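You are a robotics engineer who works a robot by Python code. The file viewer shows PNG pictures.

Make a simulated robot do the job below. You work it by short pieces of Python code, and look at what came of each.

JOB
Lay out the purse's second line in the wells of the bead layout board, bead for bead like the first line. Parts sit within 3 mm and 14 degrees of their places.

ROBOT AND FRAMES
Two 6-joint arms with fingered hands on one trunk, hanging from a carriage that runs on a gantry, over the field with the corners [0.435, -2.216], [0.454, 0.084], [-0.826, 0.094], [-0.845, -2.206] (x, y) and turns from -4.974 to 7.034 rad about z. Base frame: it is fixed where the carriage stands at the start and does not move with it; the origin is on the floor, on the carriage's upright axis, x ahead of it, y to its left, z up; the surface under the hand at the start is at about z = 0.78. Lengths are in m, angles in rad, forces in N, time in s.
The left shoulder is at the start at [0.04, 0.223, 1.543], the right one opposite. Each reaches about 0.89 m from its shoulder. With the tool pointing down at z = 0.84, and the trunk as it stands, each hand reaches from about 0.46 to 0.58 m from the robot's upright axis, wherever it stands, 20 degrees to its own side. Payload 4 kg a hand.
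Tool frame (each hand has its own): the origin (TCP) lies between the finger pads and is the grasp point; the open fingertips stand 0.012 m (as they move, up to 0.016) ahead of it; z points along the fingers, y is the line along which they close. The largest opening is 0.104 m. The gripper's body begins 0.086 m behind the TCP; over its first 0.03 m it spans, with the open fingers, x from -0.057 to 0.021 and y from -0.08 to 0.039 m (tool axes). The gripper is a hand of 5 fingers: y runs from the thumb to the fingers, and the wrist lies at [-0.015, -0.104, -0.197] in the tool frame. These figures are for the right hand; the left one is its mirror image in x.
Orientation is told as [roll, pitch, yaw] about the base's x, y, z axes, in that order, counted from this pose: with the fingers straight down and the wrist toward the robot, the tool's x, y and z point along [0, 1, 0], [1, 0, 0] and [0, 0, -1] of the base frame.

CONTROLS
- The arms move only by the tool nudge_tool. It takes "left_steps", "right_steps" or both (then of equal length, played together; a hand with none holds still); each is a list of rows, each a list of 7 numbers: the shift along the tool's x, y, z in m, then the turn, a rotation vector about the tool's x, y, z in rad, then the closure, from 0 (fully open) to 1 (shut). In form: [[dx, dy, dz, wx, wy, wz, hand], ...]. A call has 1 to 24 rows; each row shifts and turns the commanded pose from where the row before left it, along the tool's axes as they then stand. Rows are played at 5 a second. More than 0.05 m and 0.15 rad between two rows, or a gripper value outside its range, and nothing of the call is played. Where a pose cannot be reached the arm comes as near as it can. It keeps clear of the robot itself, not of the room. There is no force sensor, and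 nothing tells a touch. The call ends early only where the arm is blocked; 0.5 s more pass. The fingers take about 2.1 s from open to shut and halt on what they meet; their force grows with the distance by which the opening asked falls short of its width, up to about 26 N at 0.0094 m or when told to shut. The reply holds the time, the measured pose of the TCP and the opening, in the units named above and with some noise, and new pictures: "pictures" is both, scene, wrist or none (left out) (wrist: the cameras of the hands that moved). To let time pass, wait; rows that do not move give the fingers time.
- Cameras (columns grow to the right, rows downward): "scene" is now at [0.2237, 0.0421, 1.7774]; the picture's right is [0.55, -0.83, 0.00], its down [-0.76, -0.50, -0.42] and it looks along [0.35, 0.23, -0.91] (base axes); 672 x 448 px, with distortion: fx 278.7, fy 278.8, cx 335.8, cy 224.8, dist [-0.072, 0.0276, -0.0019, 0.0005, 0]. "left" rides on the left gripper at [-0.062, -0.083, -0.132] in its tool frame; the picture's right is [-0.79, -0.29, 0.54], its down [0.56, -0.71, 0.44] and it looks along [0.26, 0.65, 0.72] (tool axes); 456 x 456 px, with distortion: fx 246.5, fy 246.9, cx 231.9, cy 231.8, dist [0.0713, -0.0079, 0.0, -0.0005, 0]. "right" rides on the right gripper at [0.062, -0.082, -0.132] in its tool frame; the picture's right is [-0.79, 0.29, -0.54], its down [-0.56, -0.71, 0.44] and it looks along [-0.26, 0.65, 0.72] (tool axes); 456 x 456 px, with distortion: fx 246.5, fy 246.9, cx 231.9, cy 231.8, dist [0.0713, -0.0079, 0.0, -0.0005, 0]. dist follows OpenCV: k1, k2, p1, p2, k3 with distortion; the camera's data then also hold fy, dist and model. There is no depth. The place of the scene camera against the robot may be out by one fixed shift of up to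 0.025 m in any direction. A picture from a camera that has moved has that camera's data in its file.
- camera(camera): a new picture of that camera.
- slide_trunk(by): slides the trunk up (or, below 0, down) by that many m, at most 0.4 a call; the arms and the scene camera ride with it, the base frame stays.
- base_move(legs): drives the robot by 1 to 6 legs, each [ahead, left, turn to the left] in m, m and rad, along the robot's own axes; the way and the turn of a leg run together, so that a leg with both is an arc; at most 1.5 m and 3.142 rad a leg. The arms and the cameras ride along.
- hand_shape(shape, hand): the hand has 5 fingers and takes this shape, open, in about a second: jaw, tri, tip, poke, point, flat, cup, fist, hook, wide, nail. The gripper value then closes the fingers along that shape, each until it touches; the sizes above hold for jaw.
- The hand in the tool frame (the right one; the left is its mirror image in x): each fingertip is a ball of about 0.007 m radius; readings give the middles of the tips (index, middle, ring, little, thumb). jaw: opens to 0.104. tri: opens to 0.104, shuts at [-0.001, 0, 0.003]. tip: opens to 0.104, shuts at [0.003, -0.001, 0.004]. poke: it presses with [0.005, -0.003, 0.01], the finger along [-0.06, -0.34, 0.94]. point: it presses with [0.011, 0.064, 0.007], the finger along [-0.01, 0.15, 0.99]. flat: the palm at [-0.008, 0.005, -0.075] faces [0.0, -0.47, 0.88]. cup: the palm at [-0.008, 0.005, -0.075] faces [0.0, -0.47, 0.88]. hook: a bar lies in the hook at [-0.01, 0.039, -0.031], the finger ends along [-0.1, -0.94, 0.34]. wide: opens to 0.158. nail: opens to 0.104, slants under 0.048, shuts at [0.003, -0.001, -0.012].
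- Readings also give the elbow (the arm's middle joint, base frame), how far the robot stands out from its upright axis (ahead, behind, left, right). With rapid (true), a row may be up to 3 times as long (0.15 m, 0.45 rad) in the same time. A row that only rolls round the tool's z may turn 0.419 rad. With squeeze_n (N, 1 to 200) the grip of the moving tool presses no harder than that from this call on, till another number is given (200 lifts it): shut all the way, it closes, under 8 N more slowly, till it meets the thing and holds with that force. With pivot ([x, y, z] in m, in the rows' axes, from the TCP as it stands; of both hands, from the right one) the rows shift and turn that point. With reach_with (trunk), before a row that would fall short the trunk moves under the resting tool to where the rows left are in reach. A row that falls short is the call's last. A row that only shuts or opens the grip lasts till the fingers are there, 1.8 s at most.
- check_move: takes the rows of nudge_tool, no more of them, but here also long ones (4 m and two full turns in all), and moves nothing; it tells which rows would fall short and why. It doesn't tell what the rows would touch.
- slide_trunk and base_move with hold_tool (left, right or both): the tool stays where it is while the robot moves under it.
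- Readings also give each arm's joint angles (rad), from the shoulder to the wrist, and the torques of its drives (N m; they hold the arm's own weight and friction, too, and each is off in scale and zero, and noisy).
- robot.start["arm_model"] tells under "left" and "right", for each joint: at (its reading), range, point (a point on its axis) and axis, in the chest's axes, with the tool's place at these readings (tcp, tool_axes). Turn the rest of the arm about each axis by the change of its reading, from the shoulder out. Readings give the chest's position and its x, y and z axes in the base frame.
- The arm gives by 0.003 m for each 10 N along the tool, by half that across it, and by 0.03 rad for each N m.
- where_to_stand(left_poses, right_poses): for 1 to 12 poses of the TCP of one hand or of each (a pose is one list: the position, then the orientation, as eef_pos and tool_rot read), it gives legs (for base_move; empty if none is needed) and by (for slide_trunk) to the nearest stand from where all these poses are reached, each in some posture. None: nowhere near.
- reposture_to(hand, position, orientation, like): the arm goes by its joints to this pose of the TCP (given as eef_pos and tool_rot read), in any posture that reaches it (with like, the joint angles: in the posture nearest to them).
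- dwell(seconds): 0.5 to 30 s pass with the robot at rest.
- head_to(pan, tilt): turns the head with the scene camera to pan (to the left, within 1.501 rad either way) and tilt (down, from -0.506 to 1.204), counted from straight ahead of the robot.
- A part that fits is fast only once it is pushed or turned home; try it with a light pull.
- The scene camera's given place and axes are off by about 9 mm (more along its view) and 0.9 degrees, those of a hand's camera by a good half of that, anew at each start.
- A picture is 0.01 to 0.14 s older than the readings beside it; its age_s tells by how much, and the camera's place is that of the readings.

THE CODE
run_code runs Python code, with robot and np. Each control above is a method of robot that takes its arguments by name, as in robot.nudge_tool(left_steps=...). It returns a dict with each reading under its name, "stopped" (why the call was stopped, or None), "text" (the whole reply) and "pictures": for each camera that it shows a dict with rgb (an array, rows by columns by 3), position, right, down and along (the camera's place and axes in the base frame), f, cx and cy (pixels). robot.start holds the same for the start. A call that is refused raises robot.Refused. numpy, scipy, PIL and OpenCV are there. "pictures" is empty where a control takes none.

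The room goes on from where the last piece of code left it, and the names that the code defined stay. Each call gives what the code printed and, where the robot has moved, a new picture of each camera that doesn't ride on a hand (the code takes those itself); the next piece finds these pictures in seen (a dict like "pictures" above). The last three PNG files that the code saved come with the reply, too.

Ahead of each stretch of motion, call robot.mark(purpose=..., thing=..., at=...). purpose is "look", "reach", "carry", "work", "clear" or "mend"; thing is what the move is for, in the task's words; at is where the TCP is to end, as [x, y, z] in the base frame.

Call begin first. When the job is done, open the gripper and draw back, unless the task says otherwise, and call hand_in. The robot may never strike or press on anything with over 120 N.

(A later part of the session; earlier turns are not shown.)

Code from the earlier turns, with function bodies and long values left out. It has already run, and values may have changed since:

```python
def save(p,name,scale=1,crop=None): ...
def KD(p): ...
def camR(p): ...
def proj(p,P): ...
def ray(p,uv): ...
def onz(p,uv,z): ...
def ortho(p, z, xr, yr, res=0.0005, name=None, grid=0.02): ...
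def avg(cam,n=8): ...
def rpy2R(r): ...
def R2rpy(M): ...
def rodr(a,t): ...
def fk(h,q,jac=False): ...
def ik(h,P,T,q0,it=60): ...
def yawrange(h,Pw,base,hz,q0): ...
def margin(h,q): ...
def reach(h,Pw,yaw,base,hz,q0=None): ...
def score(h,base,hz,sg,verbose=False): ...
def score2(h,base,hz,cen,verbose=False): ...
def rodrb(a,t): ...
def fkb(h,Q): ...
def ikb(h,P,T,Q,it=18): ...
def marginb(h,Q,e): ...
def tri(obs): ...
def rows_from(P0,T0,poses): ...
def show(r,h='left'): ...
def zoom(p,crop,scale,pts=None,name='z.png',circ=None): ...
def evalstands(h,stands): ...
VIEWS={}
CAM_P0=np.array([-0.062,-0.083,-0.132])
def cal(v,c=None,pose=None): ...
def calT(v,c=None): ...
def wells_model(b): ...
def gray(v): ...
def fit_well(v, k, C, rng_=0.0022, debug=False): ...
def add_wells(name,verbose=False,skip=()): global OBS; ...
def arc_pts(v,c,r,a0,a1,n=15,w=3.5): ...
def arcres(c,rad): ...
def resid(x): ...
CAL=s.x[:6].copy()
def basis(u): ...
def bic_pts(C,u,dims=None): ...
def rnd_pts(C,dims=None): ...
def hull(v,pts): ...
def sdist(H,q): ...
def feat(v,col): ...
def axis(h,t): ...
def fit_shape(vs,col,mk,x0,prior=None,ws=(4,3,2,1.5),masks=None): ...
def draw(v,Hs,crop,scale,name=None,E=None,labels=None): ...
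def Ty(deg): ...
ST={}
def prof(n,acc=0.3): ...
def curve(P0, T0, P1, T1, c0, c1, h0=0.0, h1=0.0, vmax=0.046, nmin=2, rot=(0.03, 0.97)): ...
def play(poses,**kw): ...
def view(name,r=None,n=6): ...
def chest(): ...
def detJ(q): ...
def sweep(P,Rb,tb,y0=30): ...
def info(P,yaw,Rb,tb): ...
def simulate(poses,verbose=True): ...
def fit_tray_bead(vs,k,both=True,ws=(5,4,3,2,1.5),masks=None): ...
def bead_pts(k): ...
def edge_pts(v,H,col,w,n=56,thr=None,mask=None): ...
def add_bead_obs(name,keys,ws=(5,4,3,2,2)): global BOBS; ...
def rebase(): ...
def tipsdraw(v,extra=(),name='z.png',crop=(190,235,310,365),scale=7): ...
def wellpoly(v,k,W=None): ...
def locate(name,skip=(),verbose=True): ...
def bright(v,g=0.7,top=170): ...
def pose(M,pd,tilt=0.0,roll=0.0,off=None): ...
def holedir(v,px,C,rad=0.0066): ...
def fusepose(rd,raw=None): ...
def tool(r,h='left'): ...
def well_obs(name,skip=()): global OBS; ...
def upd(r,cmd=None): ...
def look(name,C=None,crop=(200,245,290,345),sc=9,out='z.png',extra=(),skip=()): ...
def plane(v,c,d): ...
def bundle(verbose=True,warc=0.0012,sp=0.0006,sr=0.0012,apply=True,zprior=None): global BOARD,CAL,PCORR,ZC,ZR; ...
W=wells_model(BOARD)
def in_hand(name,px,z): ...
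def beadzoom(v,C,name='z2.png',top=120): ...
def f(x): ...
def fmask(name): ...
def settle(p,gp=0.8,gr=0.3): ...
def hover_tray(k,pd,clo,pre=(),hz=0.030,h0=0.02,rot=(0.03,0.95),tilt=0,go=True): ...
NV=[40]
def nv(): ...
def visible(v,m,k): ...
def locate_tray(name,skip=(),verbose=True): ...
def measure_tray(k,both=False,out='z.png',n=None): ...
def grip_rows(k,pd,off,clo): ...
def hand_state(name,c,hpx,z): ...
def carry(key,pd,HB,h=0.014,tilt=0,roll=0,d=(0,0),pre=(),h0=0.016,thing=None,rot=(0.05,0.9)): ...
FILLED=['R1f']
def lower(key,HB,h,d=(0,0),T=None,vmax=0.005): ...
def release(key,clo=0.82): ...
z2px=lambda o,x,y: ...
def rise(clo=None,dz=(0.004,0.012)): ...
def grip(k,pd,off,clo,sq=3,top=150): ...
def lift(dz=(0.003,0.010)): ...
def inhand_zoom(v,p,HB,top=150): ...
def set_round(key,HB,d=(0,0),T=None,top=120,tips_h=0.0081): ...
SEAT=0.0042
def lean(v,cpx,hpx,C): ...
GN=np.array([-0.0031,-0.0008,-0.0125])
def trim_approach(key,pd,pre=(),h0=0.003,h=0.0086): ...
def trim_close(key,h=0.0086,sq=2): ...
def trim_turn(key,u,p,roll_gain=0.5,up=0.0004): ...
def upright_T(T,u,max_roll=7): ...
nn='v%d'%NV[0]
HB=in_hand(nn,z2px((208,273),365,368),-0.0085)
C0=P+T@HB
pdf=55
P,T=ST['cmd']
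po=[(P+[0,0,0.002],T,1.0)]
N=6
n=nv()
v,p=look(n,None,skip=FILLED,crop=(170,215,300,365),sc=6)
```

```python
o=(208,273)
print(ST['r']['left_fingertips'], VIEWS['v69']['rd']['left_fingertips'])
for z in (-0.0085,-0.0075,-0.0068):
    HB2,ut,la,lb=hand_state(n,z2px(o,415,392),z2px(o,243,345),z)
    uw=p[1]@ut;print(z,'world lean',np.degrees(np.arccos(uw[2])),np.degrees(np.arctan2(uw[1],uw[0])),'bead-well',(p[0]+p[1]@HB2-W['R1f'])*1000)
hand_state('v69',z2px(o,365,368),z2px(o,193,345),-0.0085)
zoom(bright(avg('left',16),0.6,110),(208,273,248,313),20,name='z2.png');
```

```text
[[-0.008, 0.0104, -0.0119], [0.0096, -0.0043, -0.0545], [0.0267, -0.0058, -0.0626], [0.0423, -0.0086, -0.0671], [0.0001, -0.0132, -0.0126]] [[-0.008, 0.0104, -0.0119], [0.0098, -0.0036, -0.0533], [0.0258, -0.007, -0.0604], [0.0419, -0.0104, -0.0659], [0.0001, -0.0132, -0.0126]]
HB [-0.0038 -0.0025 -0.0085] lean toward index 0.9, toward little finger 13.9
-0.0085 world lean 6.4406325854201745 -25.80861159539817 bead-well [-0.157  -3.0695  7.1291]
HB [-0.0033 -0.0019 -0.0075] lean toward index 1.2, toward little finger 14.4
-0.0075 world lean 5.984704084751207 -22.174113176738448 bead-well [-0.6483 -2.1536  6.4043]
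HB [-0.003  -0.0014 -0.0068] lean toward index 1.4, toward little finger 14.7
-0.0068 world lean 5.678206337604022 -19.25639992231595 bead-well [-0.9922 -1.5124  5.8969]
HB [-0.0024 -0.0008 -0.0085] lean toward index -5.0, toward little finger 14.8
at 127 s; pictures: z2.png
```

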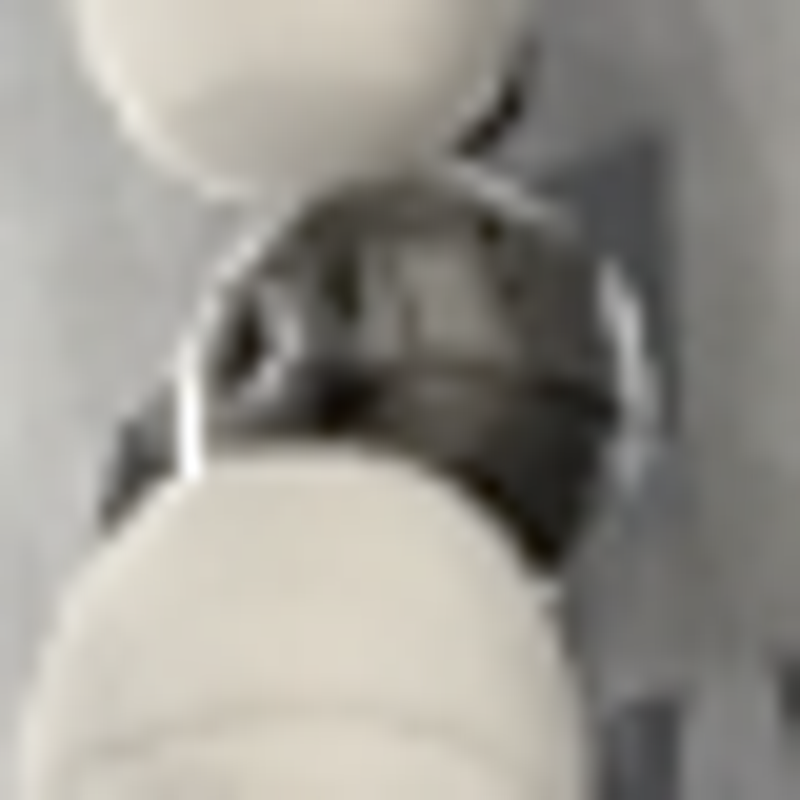

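```python
HB=np.array([-0.0029,-0.0012,-0.0067])
n=nv();view(n);p=locate(n,FILLED);print('true-cmd',(p[0]-ST['cmd'][0])*1000,'bead-well',(p[0]+p[1]@HB-W['R1f'])*1000)
settle(p,0.8)
Pp,Tp=pose(W['R1f']+[0,0,0.0052],55,15.5,0,HB)
play([(Pp,Tp,1.0)])
n=nv();v,p=look(n,None,skip=FILLED,crop=(170,215,300,365),sc=6);print('bead-well',((p[0]+p[1]@HB-W['R1f'])*1000).round(1));inhand_zoom(v,p,HB,top=110)
```

```text
v71 wells 4 true-read mm/mrad [ 0.9 -0.2 -0.6 -0.1  0.   0.1] res 0.5
true-cmd [-0.7855 -1.0457  0.1974] bead-well [-1.0245 -1.2123  5.807 ]
t 127.5 stop None pos [ 0.4895 -0.0376  0.7962] yaw 67.3 err mm [-1.   0.3  0.3] mrad [-2.  5. -3.] w 0.0083
v72 wells 4 true-read mm/mrad [ 0.2 -0.1 -0.2 -0.1 -0.   0.1] res 0.38
true-cmd [-0.7  0.2  0.2] tq [16.49, 0.79, -0.01, 4.8, -1.36, -0.46, 0.25]
bead-well [-0.7  0.2  5.4]
at 127 s; pictures: scene, z.png, z2.png
```

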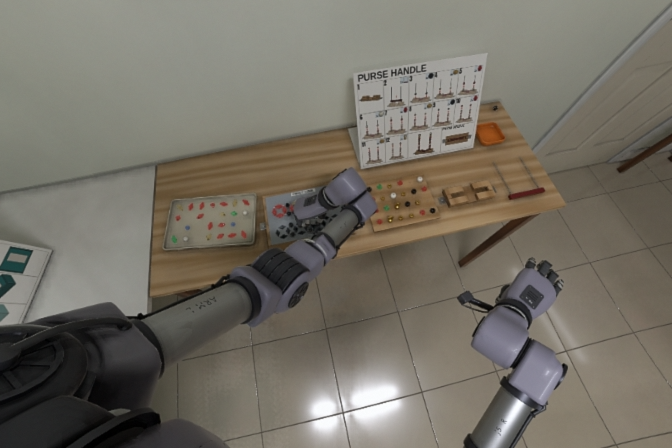

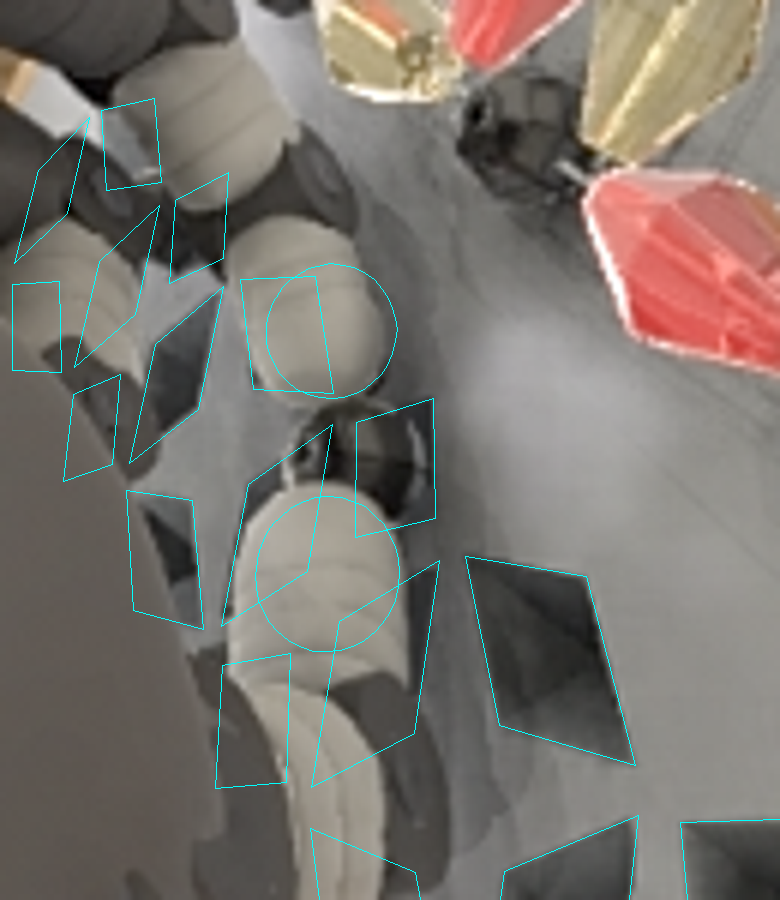

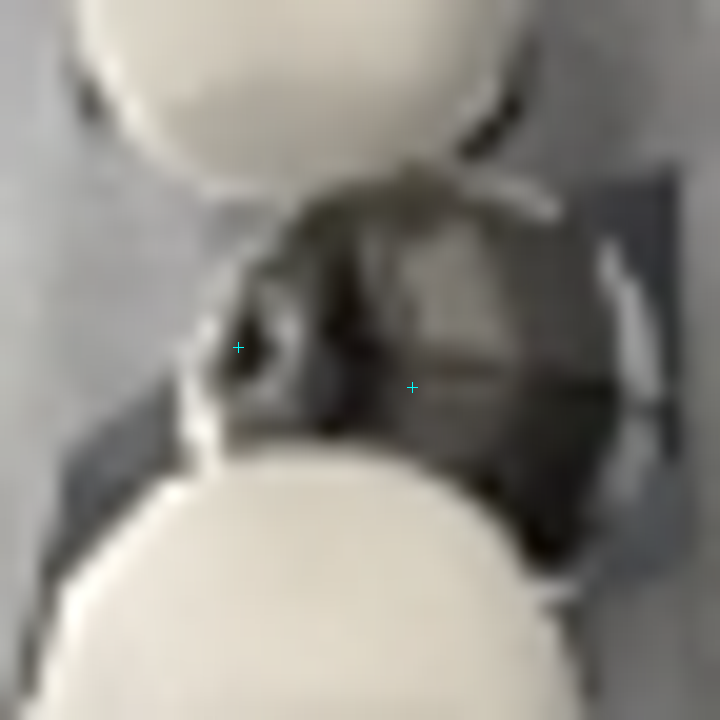

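```python
P,T=ST['cmd'];play([(P+[0.0007,-0.0002,-0.0012],T,1.0)])
n=nv();view(n);p=locate(n,FILLED);e=p[0]+p[1]@HB-W['R1f'];print('bead-well',(e*1000).round(1))
if np.linalg.norm(e[:2])<0.0006:
    release('R1f');C=W['R1f']+[0,0,SEAT]
    v,p=look(nv(),C,skip=FILLED,crop=(170,215,300,365),sc=6);beadzoom(v,C,top=110)
```

```text
t 128.0 stop None pos [ 0.4903 -0.0382  0.7953] yaw 67.3 err mm [-0.9 -0.1  0.7] mrad [-2.  5. -3.] w 0.0083
v73 wells 3 true-read mm/mrad [ 0.7  0.3 -0.4 -0.  -0.   0. ] res 0.28
bead-well [0.5 0.  4.3]
t 129.4 stop None pos [ 0.4902 -0.0379  0.7945] yaw 67.3 err mm [-1.1  0.1 -0.1] mrad [-1.  6. -3.] w 0.0188
v74 wells 2 true-read mm/mrad [ 0.6  0.3 -0.8 -0.1  0.  -0.1] res 0.34
true-cmd [-0.4  0.4 -0.9] tq [16.79, 0.37, -0.04, 4.97, -1.38, -0.58, 0.18]
tips-C [[11.1, 13.0, 3.8], [-7.8, -14.8, 4.4]] mid [ 1.7 -0.9  4.1] tips over board [8.  8.6]
crop origin [208 274] centre [226.6697 292.1527] upright hole px [218.2831 290.2754]
at 129 s; pictures: scene, z.png, z2.png
```

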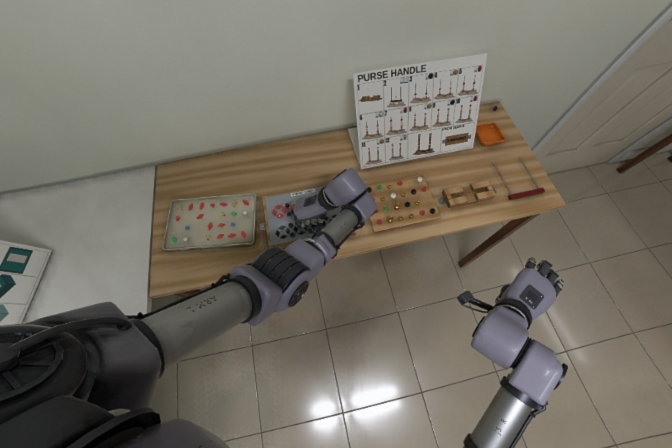

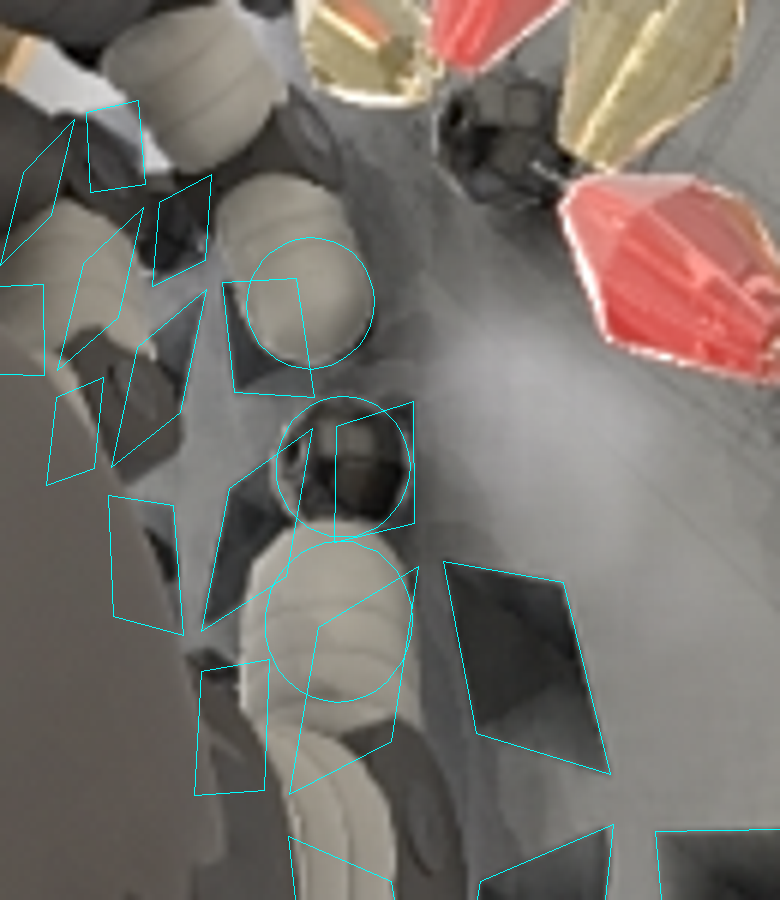

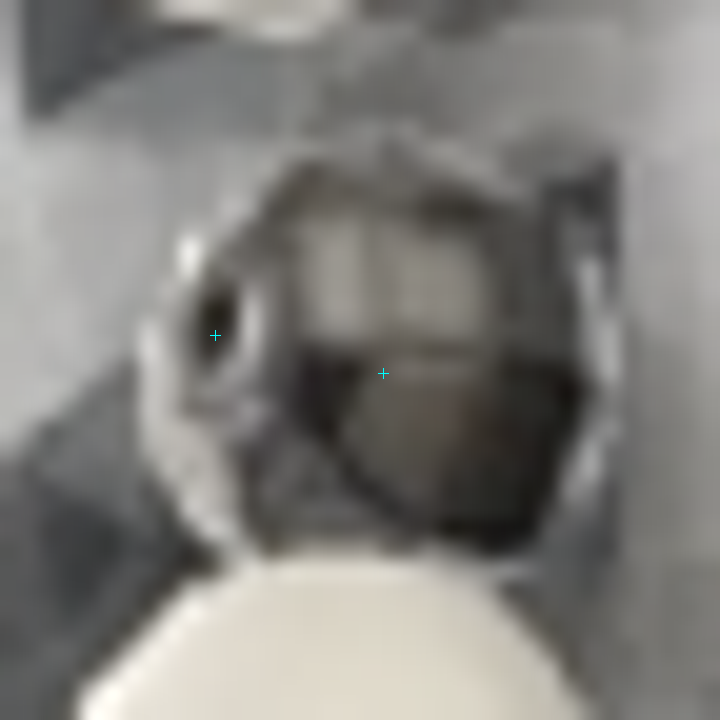

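```python
lean(v,z2px((208,274),381,362),z2px((208,274),213,322),C)
settle(p,1.0)
key='R0n';Pg,Tg=pose(W[key]+[0,0,0.0094],43,0,0,GN)
pre=rise(dz=(0.004,0.011))
po=pre+curve(pre[-1][0],pre[-1][1],Pg,Tg,0.82,0.82,h0=0.004,h1=0.014,rot=(0,0.8),nmin=3,vmax=0.025);assert simulate(po)
print([(np.round((a+b@GN-W[key])*1000)).tolist() for a,b,c in po])
```

```text
hole leans 0.6 toward 60 centre off mm [0.2 0.2 0.1]
sim n 6 err 0.0000 maxdq 0.28 lim/det [ 0.2 35.3] True
[[34.0, -56.0, 13.0], [34.0, -56.0, 20.0], [28.0, -47.0, 23.0], [15.0, -26.0, 24.0], [3.0, -5.0, 19.0], [0.0, 0.0, 9.0]]
at 129 s; pictures: none, as the robot has not moved
```

```python
po=pre+curve(pre[-1][0],pre[-1][1],Pg,Tg,0.82,0.82,h0=0.004,h1=0.016,rot=(0,0.8),nmin=5,vmax=0.025);assert simulate(po)
print([(np.round((a+b@GN-W[key])*1000)).tolist() for a,b,c in po])
robot.mark(purpose='mend',thing='black round bead, to stand its hole upright in its well',at=[float(t) for t in Pg])
play(po);C=W[key]+[0,0,SEAT]
v,p=look(nv(),C,skip=FILLED,crop=(170,215,300,365),sc=6);print('GN-well',((p[0]+p[1]@GN-W[key])*1000).round(1));beadzoom(v,C)
```

```text
sim n 7 err 0.0000 maxdq 0.25 lim/det [ 0.2 35.3] True
[[34.0, -56.0, 13.0], [34.0, -56.0, 20.0], [30.0, -50.0, 23.0], [20.0, -34.0, 25.0], [10.0, -17.0, 24.0], [1.0, -2.0, 17.0], [0.0, 0.0, 9.0]]
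t 131.3 stop None pos [0.4593 0.0179 0.7942] yaw 56.1 err mm [-0.7  0.4  1. ] mrad [ 1. -2.  2.] w 0.0189
v75 wells 6 true-read mm/mrad [ 0.4 -0.6 -0.5 -0.1 -0.   0.2] res 0.34
true-cmd [-0.3 -0.2  0.5] tq [9.54, 0.82, -0.12, 5.66, -1.49, -0.29, 0.18]
tips-C [[11.4, 10.9, 5.2], [-12.8, -12.4, 5.7]] mid [-0.7 -0.7  5.4] tips over board [9.4 9.9]
GN-well [-0.4 -0.2  9.9]
crop origin [210 272] centre [228.1864 290.4419] upright hole px [222.0838 287.4461]
at 131 s; pictures: scene, z.png, z2.png
```

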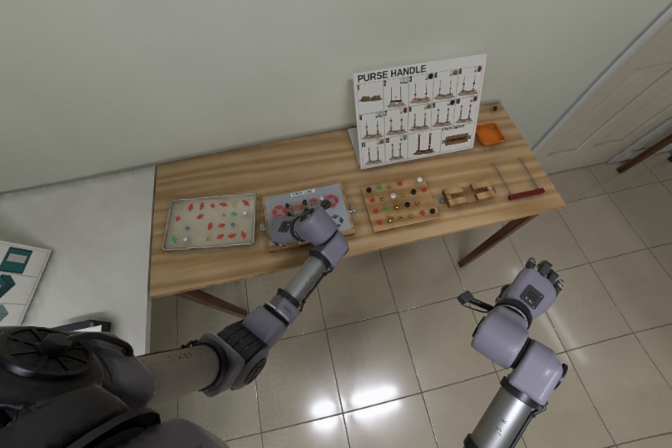

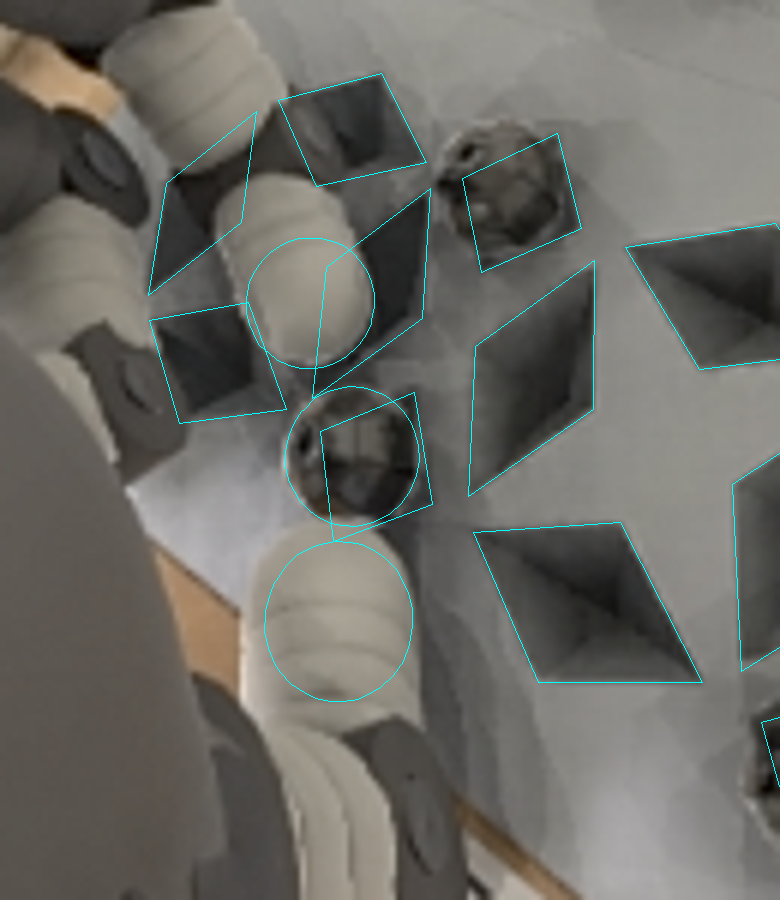

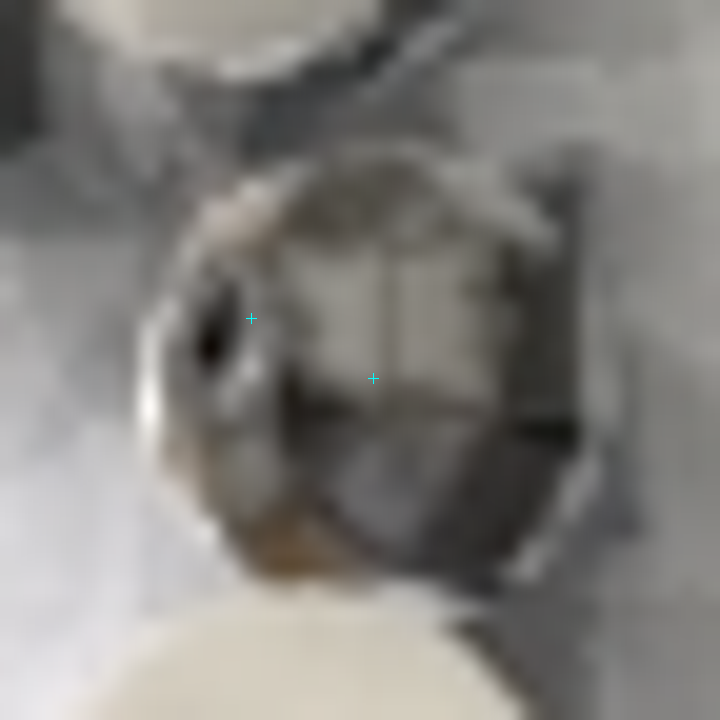

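```python
o=(210,272)
lean(v,z2px(o,373,378),z2px(o,214,332),C);lean(v,z2px(o,370,375),z2px(o,216,330),C);lean(v,z2px(o,378,378),z2px(o,212,335),C)
```

```text
hole leans 13.0 toward 130 centre off mm [0. 0. 0.]
hole leans 11.1 toward 135 centre off mm [0.  0.1 0.1]
hole leans 15.9 toward 130 centre off mm [ 0.1 -0.1 -0.1]
at 131 s; pictures: none, as the robot has not moved
```

```python
settle(p,0.8)
Pg,Tg=pose(W[key]+[0,0,0.0088],43,0,0,GN)
r=play([(Pg,Tg,0.82),(Pg,Tg,1.0),(Pg,Tg,1.0)],squeeze_n=4)
n=nv();view(n);p=locate(n,FILLED);v=cal(VIEWS[n],None,p);beadzoom(v,C,name='z.png');HB=p[1].T@(C-p[0]);print('HB',HB,'true-cmd',(p[0]-ST['cmd'][0])*1000,r['left_joint torques'])
```

```text
t 132.6 stop None pos [0.4602 0.0181 0.793 ] yaw 56.2 err mm [0.2 0.6 0.4] mrad [-0. -3.  3.] w 0.009
v76 wells 5 true-read mm/mrad [ 0.3 -0.2 -0.2 -0.  -0.   0. ] res 0.25
crop origin [209 273] centre [227.3913 291.7496] upright hole px [221.2294 288.7721]
HB [-0.0029 -0.0014 -0.0076] true-cmd [0.5169 0.4024 0.2469] [9.26, -0.4, 0.14, 5.53, -1.11, -0.1, 0.06]
at 133 s; pictures: scene, z.png
```

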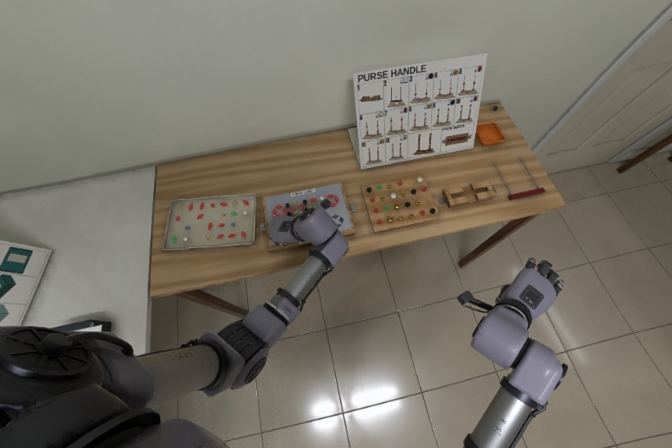

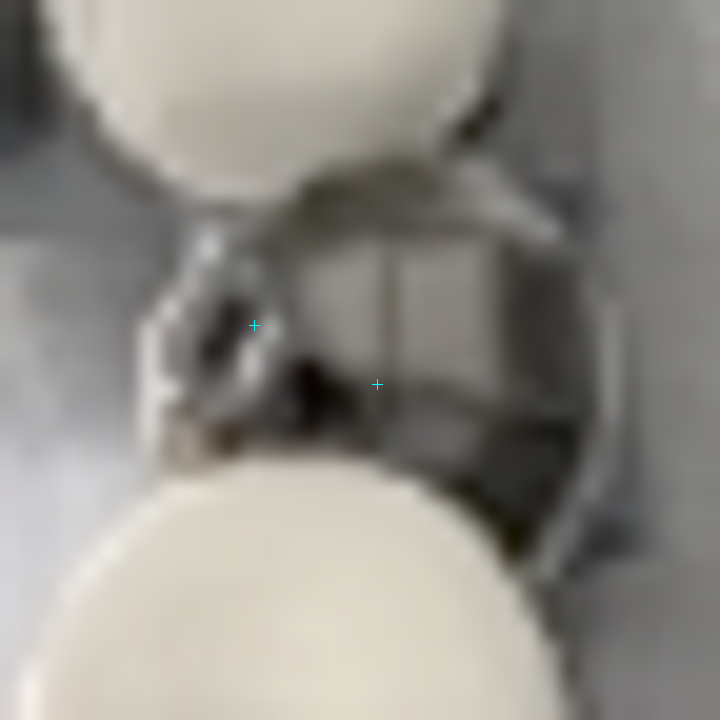

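```python
o=(209,273);HB,ut,la,lb=hand_state(n,z2px(o,380,385),z2px(o,222,338),-0.0076)
settle(p,0.8);P,T=ST['cmd']
po=[(P+[0,0,0.002],T,1.0)]+[(*pose(W[key]+[0,0,h],43,t,0,HB),1.0) for t,h in[(5,0.0072),(10.5,0.0066)]]
assert simulate(po);play(po)
n=nv();v,p=look(n,None,skip=FILLED,crop=(170,215,300,365),sc=6);print('bead-well',((p[0]+p[1]@HB-W[key])*1000).round(1));inhand_zoom(v,p,HB,top=120)
```

```text
HB [-0.003  -0.0014 -0.0076] lean toward index -0.7, toward little finger 9.4
sim n 3 err 0.0000 maxdq 0.08 lim/det [ 0.27 45.52] True
t 133.7 stop None pos [0.4591 0.0186 0.7969] yaw 55.6 err mm [-0.5 -0.3  0.9] mrad [-4. -2. -2.] w 0.0079
v77 wells 5 true-read mm/mrad [ 0.4 -0.6 -0.4 -0.2 -0.   0.2] res 0.45
true-cmd [-0.1 -0.9  0.5] tq [10.59, 0.81, 0.35, 5.71, -1.37, -0.29, 0.14]
bead-well [-0.1 -0.9  7.1]
at 134 s; pictures: scene, z.png, z2.png
```

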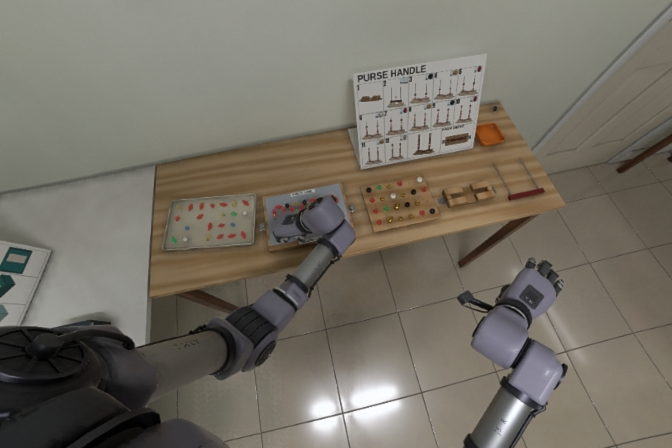

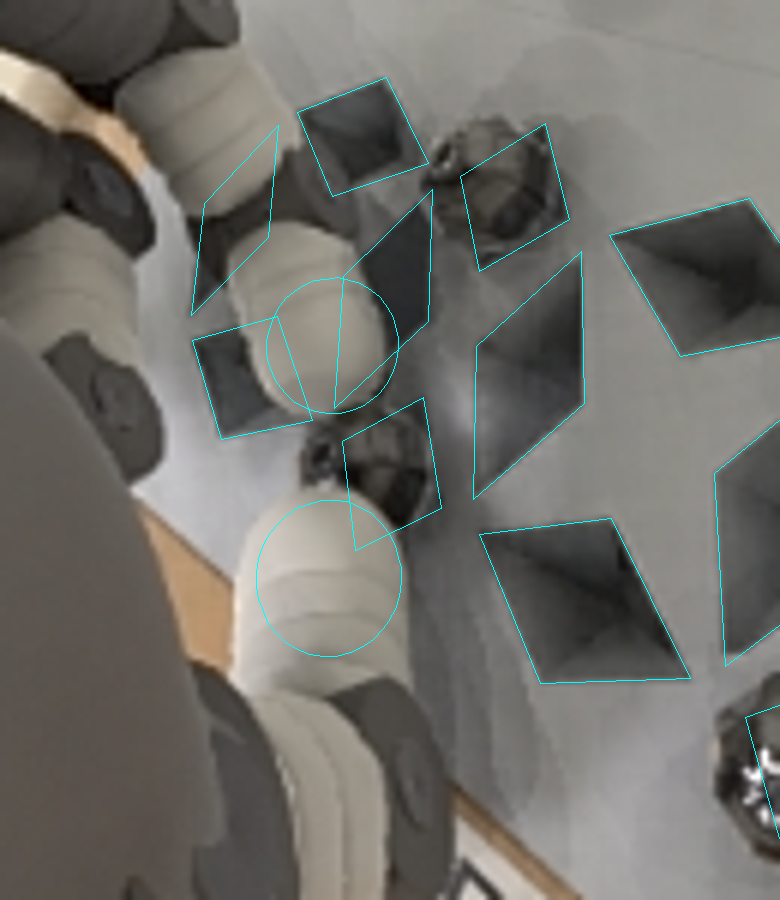

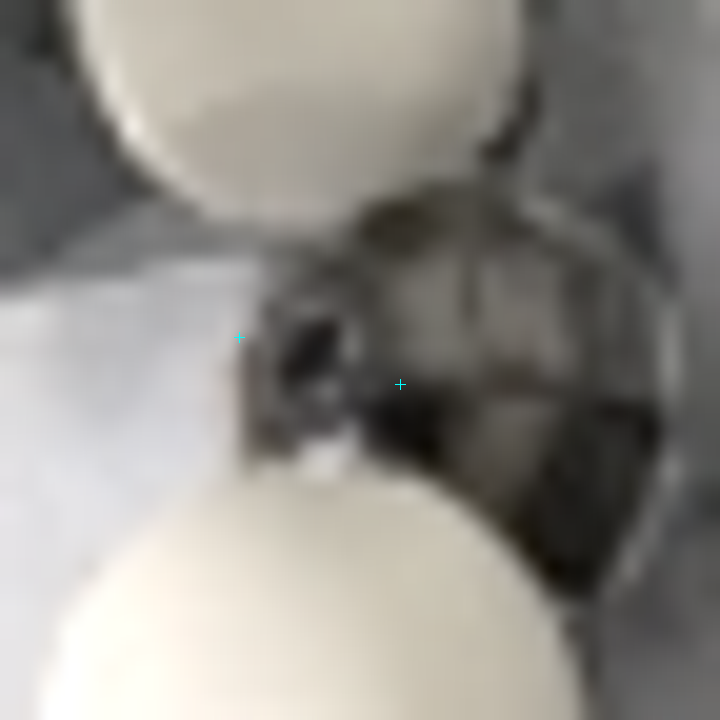

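```python
o=(208,273);print(proj(v,C),z2px(o,462,410));print(ST['r']['left_fingertips'])
lean(v,z2px(o,462,410),z2px(o,308,360),C)
for z in (-0.0065,-0.0055,-0.0048):
    HB2,ut,la,lb=hand_state(n,z2px(o,462,410),z2px(o,308,360),z)
    uw=p[1]@ut;print(z,'world lean',np.degrees(np.arccos(uw[2])),np.degrees(np.arctan2(uw[1],uw[0])),'bead-well',(p[0]+p[1]@HB2-W[key])*1000)
beadzoom(v,C,top=110)
```

```text
[[229.9178 292.0009]] (230.6, 293.0)
[[-0.0076, 0.0088, -0.0119], [0.01, -0.0042, -0.0528], [0.0273, -0.006, -0.0597], [0.0417, -0.0091, -0.0677], [-0.0002, -0.0139, -0.0131]]
hole leans 2.6 toward 80 centre off mm [-0.4 -0.5 -0.4]
HB [-0.0042 -0.0027 -0.0065] lean toward index -0.1, toward little finger 8.4
-0.0065 world lean 1.8162536947428314 -46.322543736658275 bead-well [ 0.0698 -2.4726  5.7558]
HB [-0.0037 -0.0021 -0.0055] lean toward index 0.2, toward little finger 8.9
-0.0055 world lean 1.4337328734945267 -36.02707787436229 bead-well [-0.1229 -1.5915  4.8794]
HB [-0.0033 -0.0017 -0.0048] lean toward index 0.4, toward little finger 9.1
-0.0048 world lean 1.2064548783813942 -25.091482331902 bead-well [-0.2579 -0.9747  4.2659]
crop origin [211 274] centre [229.9178 292.0009] upright hole px [222.4405 289.7527]
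at 134 s; pictures: z2.png
```

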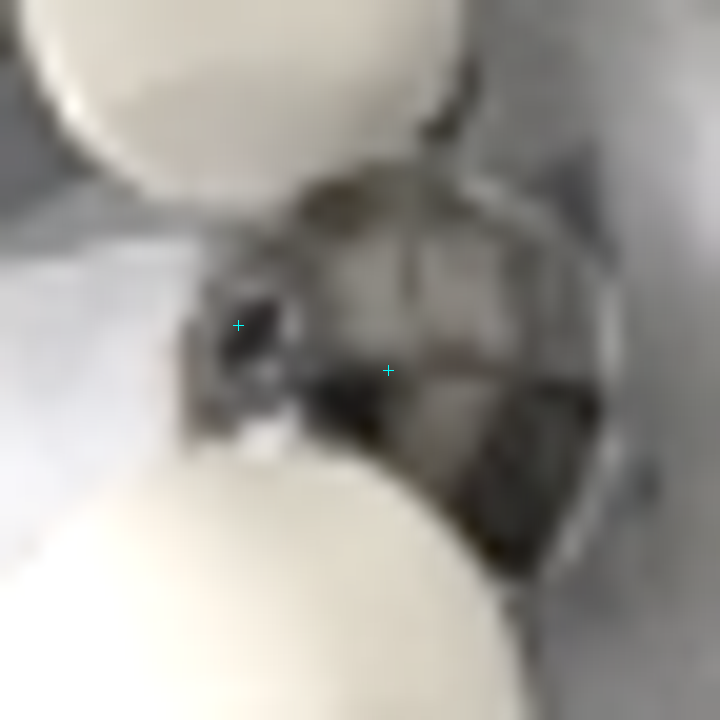

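```python
P,T=ST['cmd'];P=P+[0.0002,0.0006,-0.0004]
robot.mark(purpose='clear',thing='bead in its well',at=[float(t) for t in P+[0,0,0.02]])
play([(P,T,1.0),(P,T,0.82)])
v,p=look(nv(),C,skip=FILLED,crop=(170,215,300,365),sc=6);beadzoom(v,C,top=120)
```

```text
t 135.4 stop None pos [0.4598 0.0188 0.7965] yaw 55.6 err mm [-0.  -0.7  0.9] mrad [-5. -3. -3.] w 0.0187
v78 wells 5 true-read mm/mrad [-0.2 -0.2 -0.8 -0.1  0.   0.1] res 0.39
true-cmd [-0.2 -0.9  0.1] tq [11.31, 0.52, 0.05, 5.55, -1.52, -0.33, 0.16]
tips-C [[13.3, 11.0, 6.2], [-10.7, -11.6, 7.6]] mid [ 1.3 -0.3  6.9] tips over board [10.4 11.8]
crop origin [211 274] centre [229.6908 292.3115] upright hole px [222.1696 290.0432]
at 135 s; pictures: scene, z.png, z2.png
```

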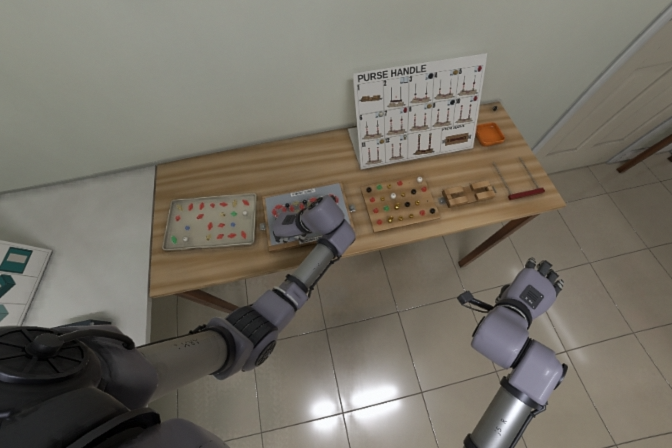

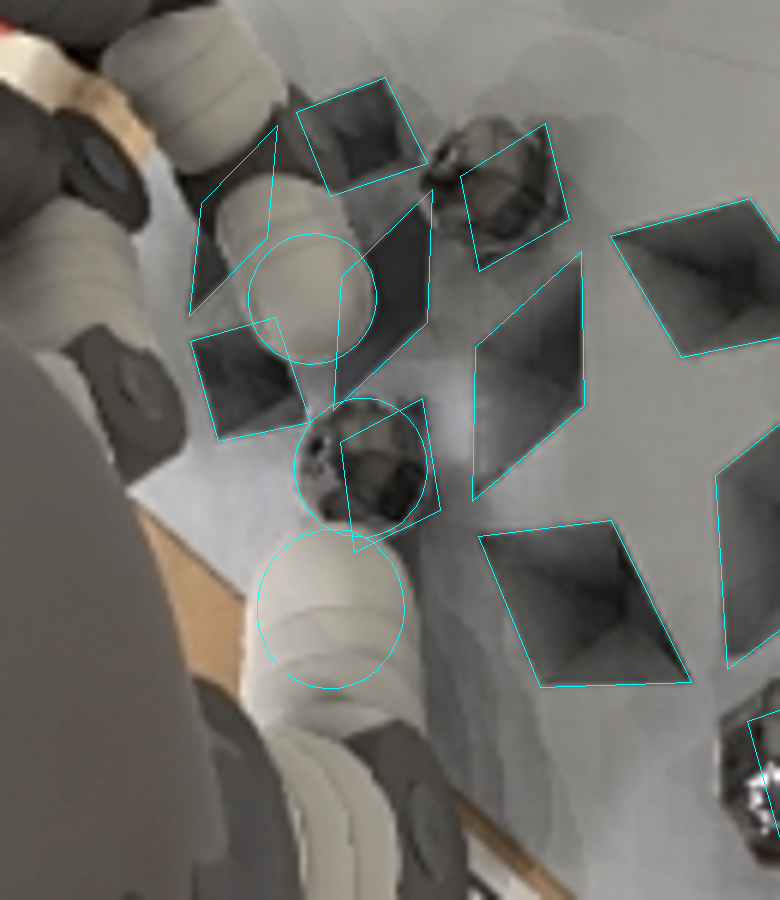

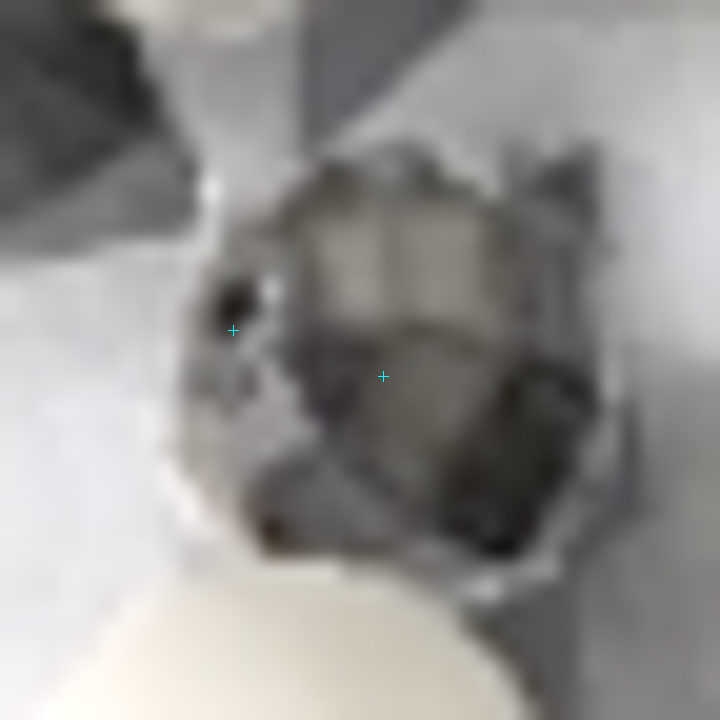

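```python
lean(v,z2px((211,274),385,368),z2px((211,274),234,308),C)
C2=W['R0f']+[0,0,SEAT];zp=lambda x,y:(170+x/6-.5,215+y/6-.5);lean(v,proj(v,C2)[0],zp(446,158),C2)
settle(p,0.5)
hover_tray('r6',36,0.80,pre=rise(dz=(0.004,0.012)))
v=measure_tray('r6')
```

```text
hole leans 4.0 toward 42 centre off mm [0.2 0.1 0. ]
hole leans 6.0 toward 41 centre off mm [0. 0. 0.]
sim n 13 err 0.0000 maxdq 0.13 lim/det [ 0.22 18.5 ] True
t 138.4 stop None pos [0.5264 0.3502 0.8094] yaw 49.3 err mm [-0.3 -0.3  0.1] mrad [-1.  1.  5.] w 0.0201
v79 landmarks ['b2', 'b3', 'b9', 'b11', 'b13'] true-read [-0.1 -0.6  0.7 -0.3 -0.5  1.4] res 0.4
v79 r6 shift mm [-0.1 -0.3] xy [0.5284 0.3476] [('', 0.43, 55)] map h 0 true-cmd [-0.4 -0.9  0.8]
at 138 s; pictures: scene, z.png
```

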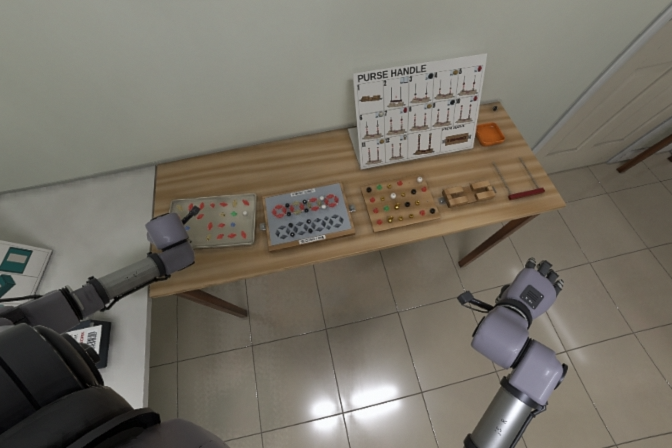

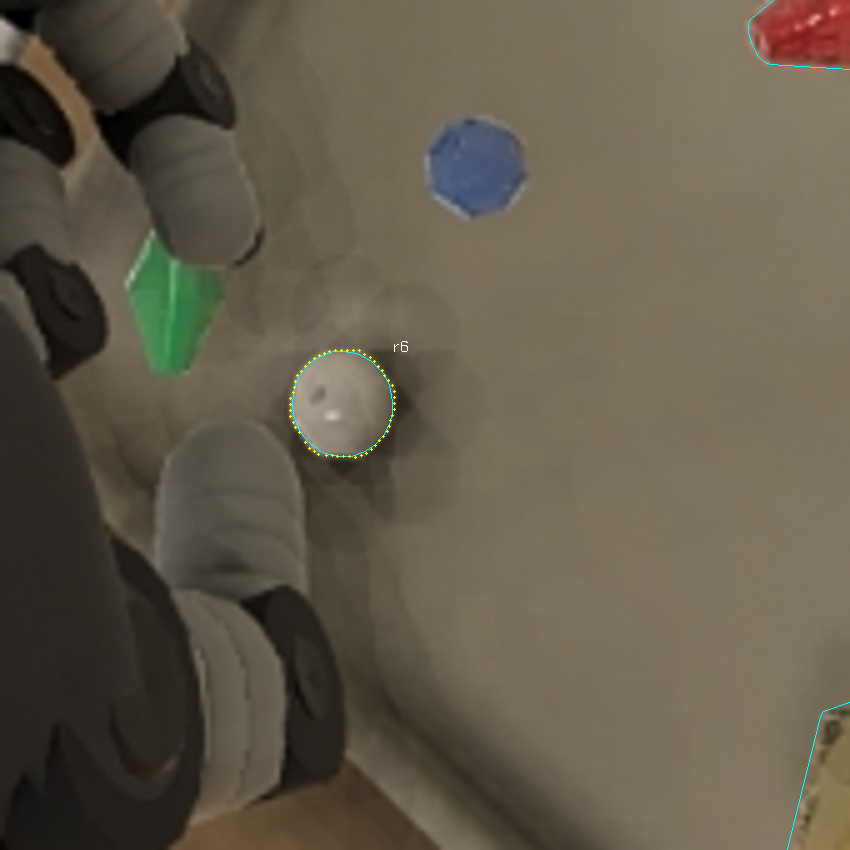

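```python
im=ortho(bright(v),0.797,(0.46,0.68),(0.22,0.43),res=0.00025,name='o.png')
```

```text
at 138 s; pictures: o.png
```

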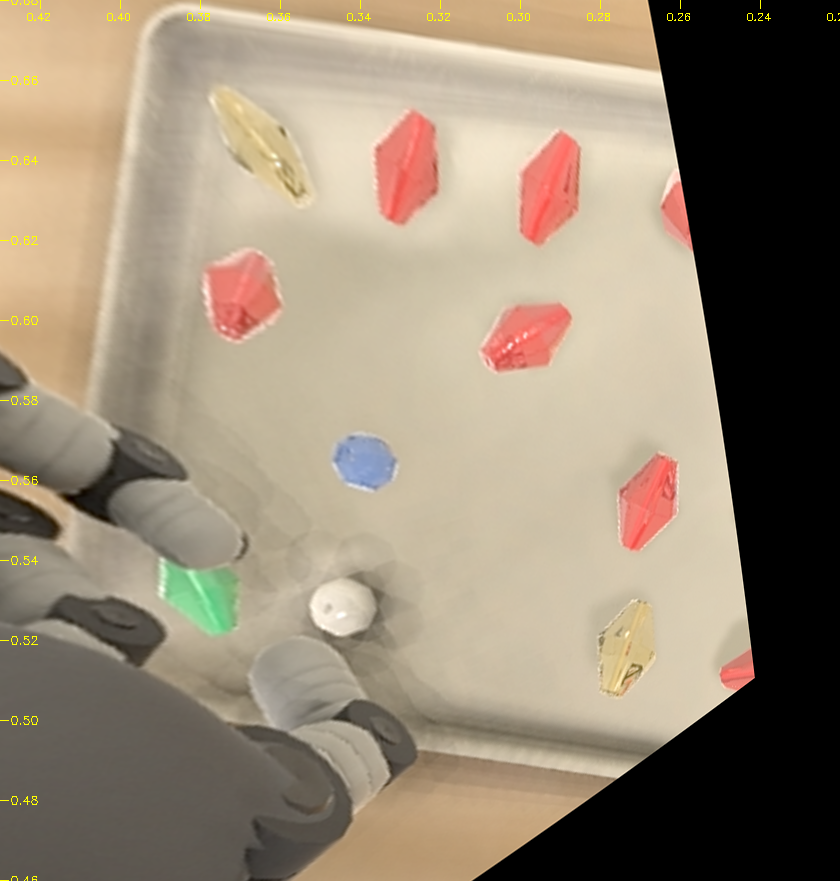

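```python
import types
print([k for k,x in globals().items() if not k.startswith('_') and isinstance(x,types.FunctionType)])
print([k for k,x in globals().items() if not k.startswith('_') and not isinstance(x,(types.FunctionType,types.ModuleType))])
print(ST['r']['left_fingertips'],CAM_P0,CAL)
save(bright(v),'l.png',2)
s=avg('scene',12);save(s,'s.png',8,crop=(130,180,230,280))
```

```text
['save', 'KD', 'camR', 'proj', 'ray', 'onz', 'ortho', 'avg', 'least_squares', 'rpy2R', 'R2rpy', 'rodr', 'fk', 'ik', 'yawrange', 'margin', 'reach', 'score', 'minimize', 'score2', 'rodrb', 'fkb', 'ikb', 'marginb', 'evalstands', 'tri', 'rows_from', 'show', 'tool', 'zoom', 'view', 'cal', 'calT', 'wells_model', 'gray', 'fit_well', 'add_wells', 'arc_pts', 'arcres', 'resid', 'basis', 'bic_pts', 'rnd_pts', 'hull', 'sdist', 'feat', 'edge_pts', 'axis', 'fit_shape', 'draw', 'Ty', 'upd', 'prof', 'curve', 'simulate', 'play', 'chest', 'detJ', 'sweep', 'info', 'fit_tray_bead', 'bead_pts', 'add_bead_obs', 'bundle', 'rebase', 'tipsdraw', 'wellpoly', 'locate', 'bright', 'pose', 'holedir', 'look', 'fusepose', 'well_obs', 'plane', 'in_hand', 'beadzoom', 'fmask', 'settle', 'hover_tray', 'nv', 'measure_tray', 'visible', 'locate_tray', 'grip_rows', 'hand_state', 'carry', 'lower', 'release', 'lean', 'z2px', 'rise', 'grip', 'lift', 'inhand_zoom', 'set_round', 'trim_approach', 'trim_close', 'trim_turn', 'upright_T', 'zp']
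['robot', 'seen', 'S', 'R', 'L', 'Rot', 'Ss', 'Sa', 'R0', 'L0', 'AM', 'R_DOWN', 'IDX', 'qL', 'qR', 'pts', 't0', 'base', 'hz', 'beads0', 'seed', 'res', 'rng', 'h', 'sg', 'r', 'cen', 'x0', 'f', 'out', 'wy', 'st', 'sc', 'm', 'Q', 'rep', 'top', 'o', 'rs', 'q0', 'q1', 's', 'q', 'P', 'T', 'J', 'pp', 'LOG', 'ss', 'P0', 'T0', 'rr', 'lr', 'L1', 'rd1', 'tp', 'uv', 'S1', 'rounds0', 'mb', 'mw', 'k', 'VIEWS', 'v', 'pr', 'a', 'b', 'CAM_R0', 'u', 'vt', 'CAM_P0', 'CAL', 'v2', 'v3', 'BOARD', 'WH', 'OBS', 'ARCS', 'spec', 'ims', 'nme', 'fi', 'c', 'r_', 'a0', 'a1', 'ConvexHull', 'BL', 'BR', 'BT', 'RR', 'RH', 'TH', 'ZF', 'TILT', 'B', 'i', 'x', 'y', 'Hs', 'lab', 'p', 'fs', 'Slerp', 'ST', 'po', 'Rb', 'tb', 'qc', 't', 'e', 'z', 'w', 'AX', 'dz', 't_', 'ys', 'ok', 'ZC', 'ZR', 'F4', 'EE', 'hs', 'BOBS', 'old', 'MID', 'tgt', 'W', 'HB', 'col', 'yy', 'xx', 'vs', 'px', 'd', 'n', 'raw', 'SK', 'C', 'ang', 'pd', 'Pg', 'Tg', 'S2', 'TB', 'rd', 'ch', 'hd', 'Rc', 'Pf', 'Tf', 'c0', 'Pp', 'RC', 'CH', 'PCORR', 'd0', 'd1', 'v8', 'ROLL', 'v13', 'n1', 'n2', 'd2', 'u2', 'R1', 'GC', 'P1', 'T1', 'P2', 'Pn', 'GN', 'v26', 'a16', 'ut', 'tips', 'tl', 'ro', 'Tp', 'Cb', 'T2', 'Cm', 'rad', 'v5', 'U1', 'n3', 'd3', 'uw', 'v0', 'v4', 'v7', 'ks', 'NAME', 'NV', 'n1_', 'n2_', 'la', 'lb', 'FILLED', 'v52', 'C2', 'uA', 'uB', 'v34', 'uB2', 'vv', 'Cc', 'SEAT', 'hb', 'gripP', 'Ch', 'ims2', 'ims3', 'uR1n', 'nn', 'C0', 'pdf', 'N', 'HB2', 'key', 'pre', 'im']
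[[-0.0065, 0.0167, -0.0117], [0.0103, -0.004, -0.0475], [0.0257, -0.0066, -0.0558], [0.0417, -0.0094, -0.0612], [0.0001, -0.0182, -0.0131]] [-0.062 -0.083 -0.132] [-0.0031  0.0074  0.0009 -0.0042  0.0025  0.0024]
at 138 s; pictures: l.png, s.png
```

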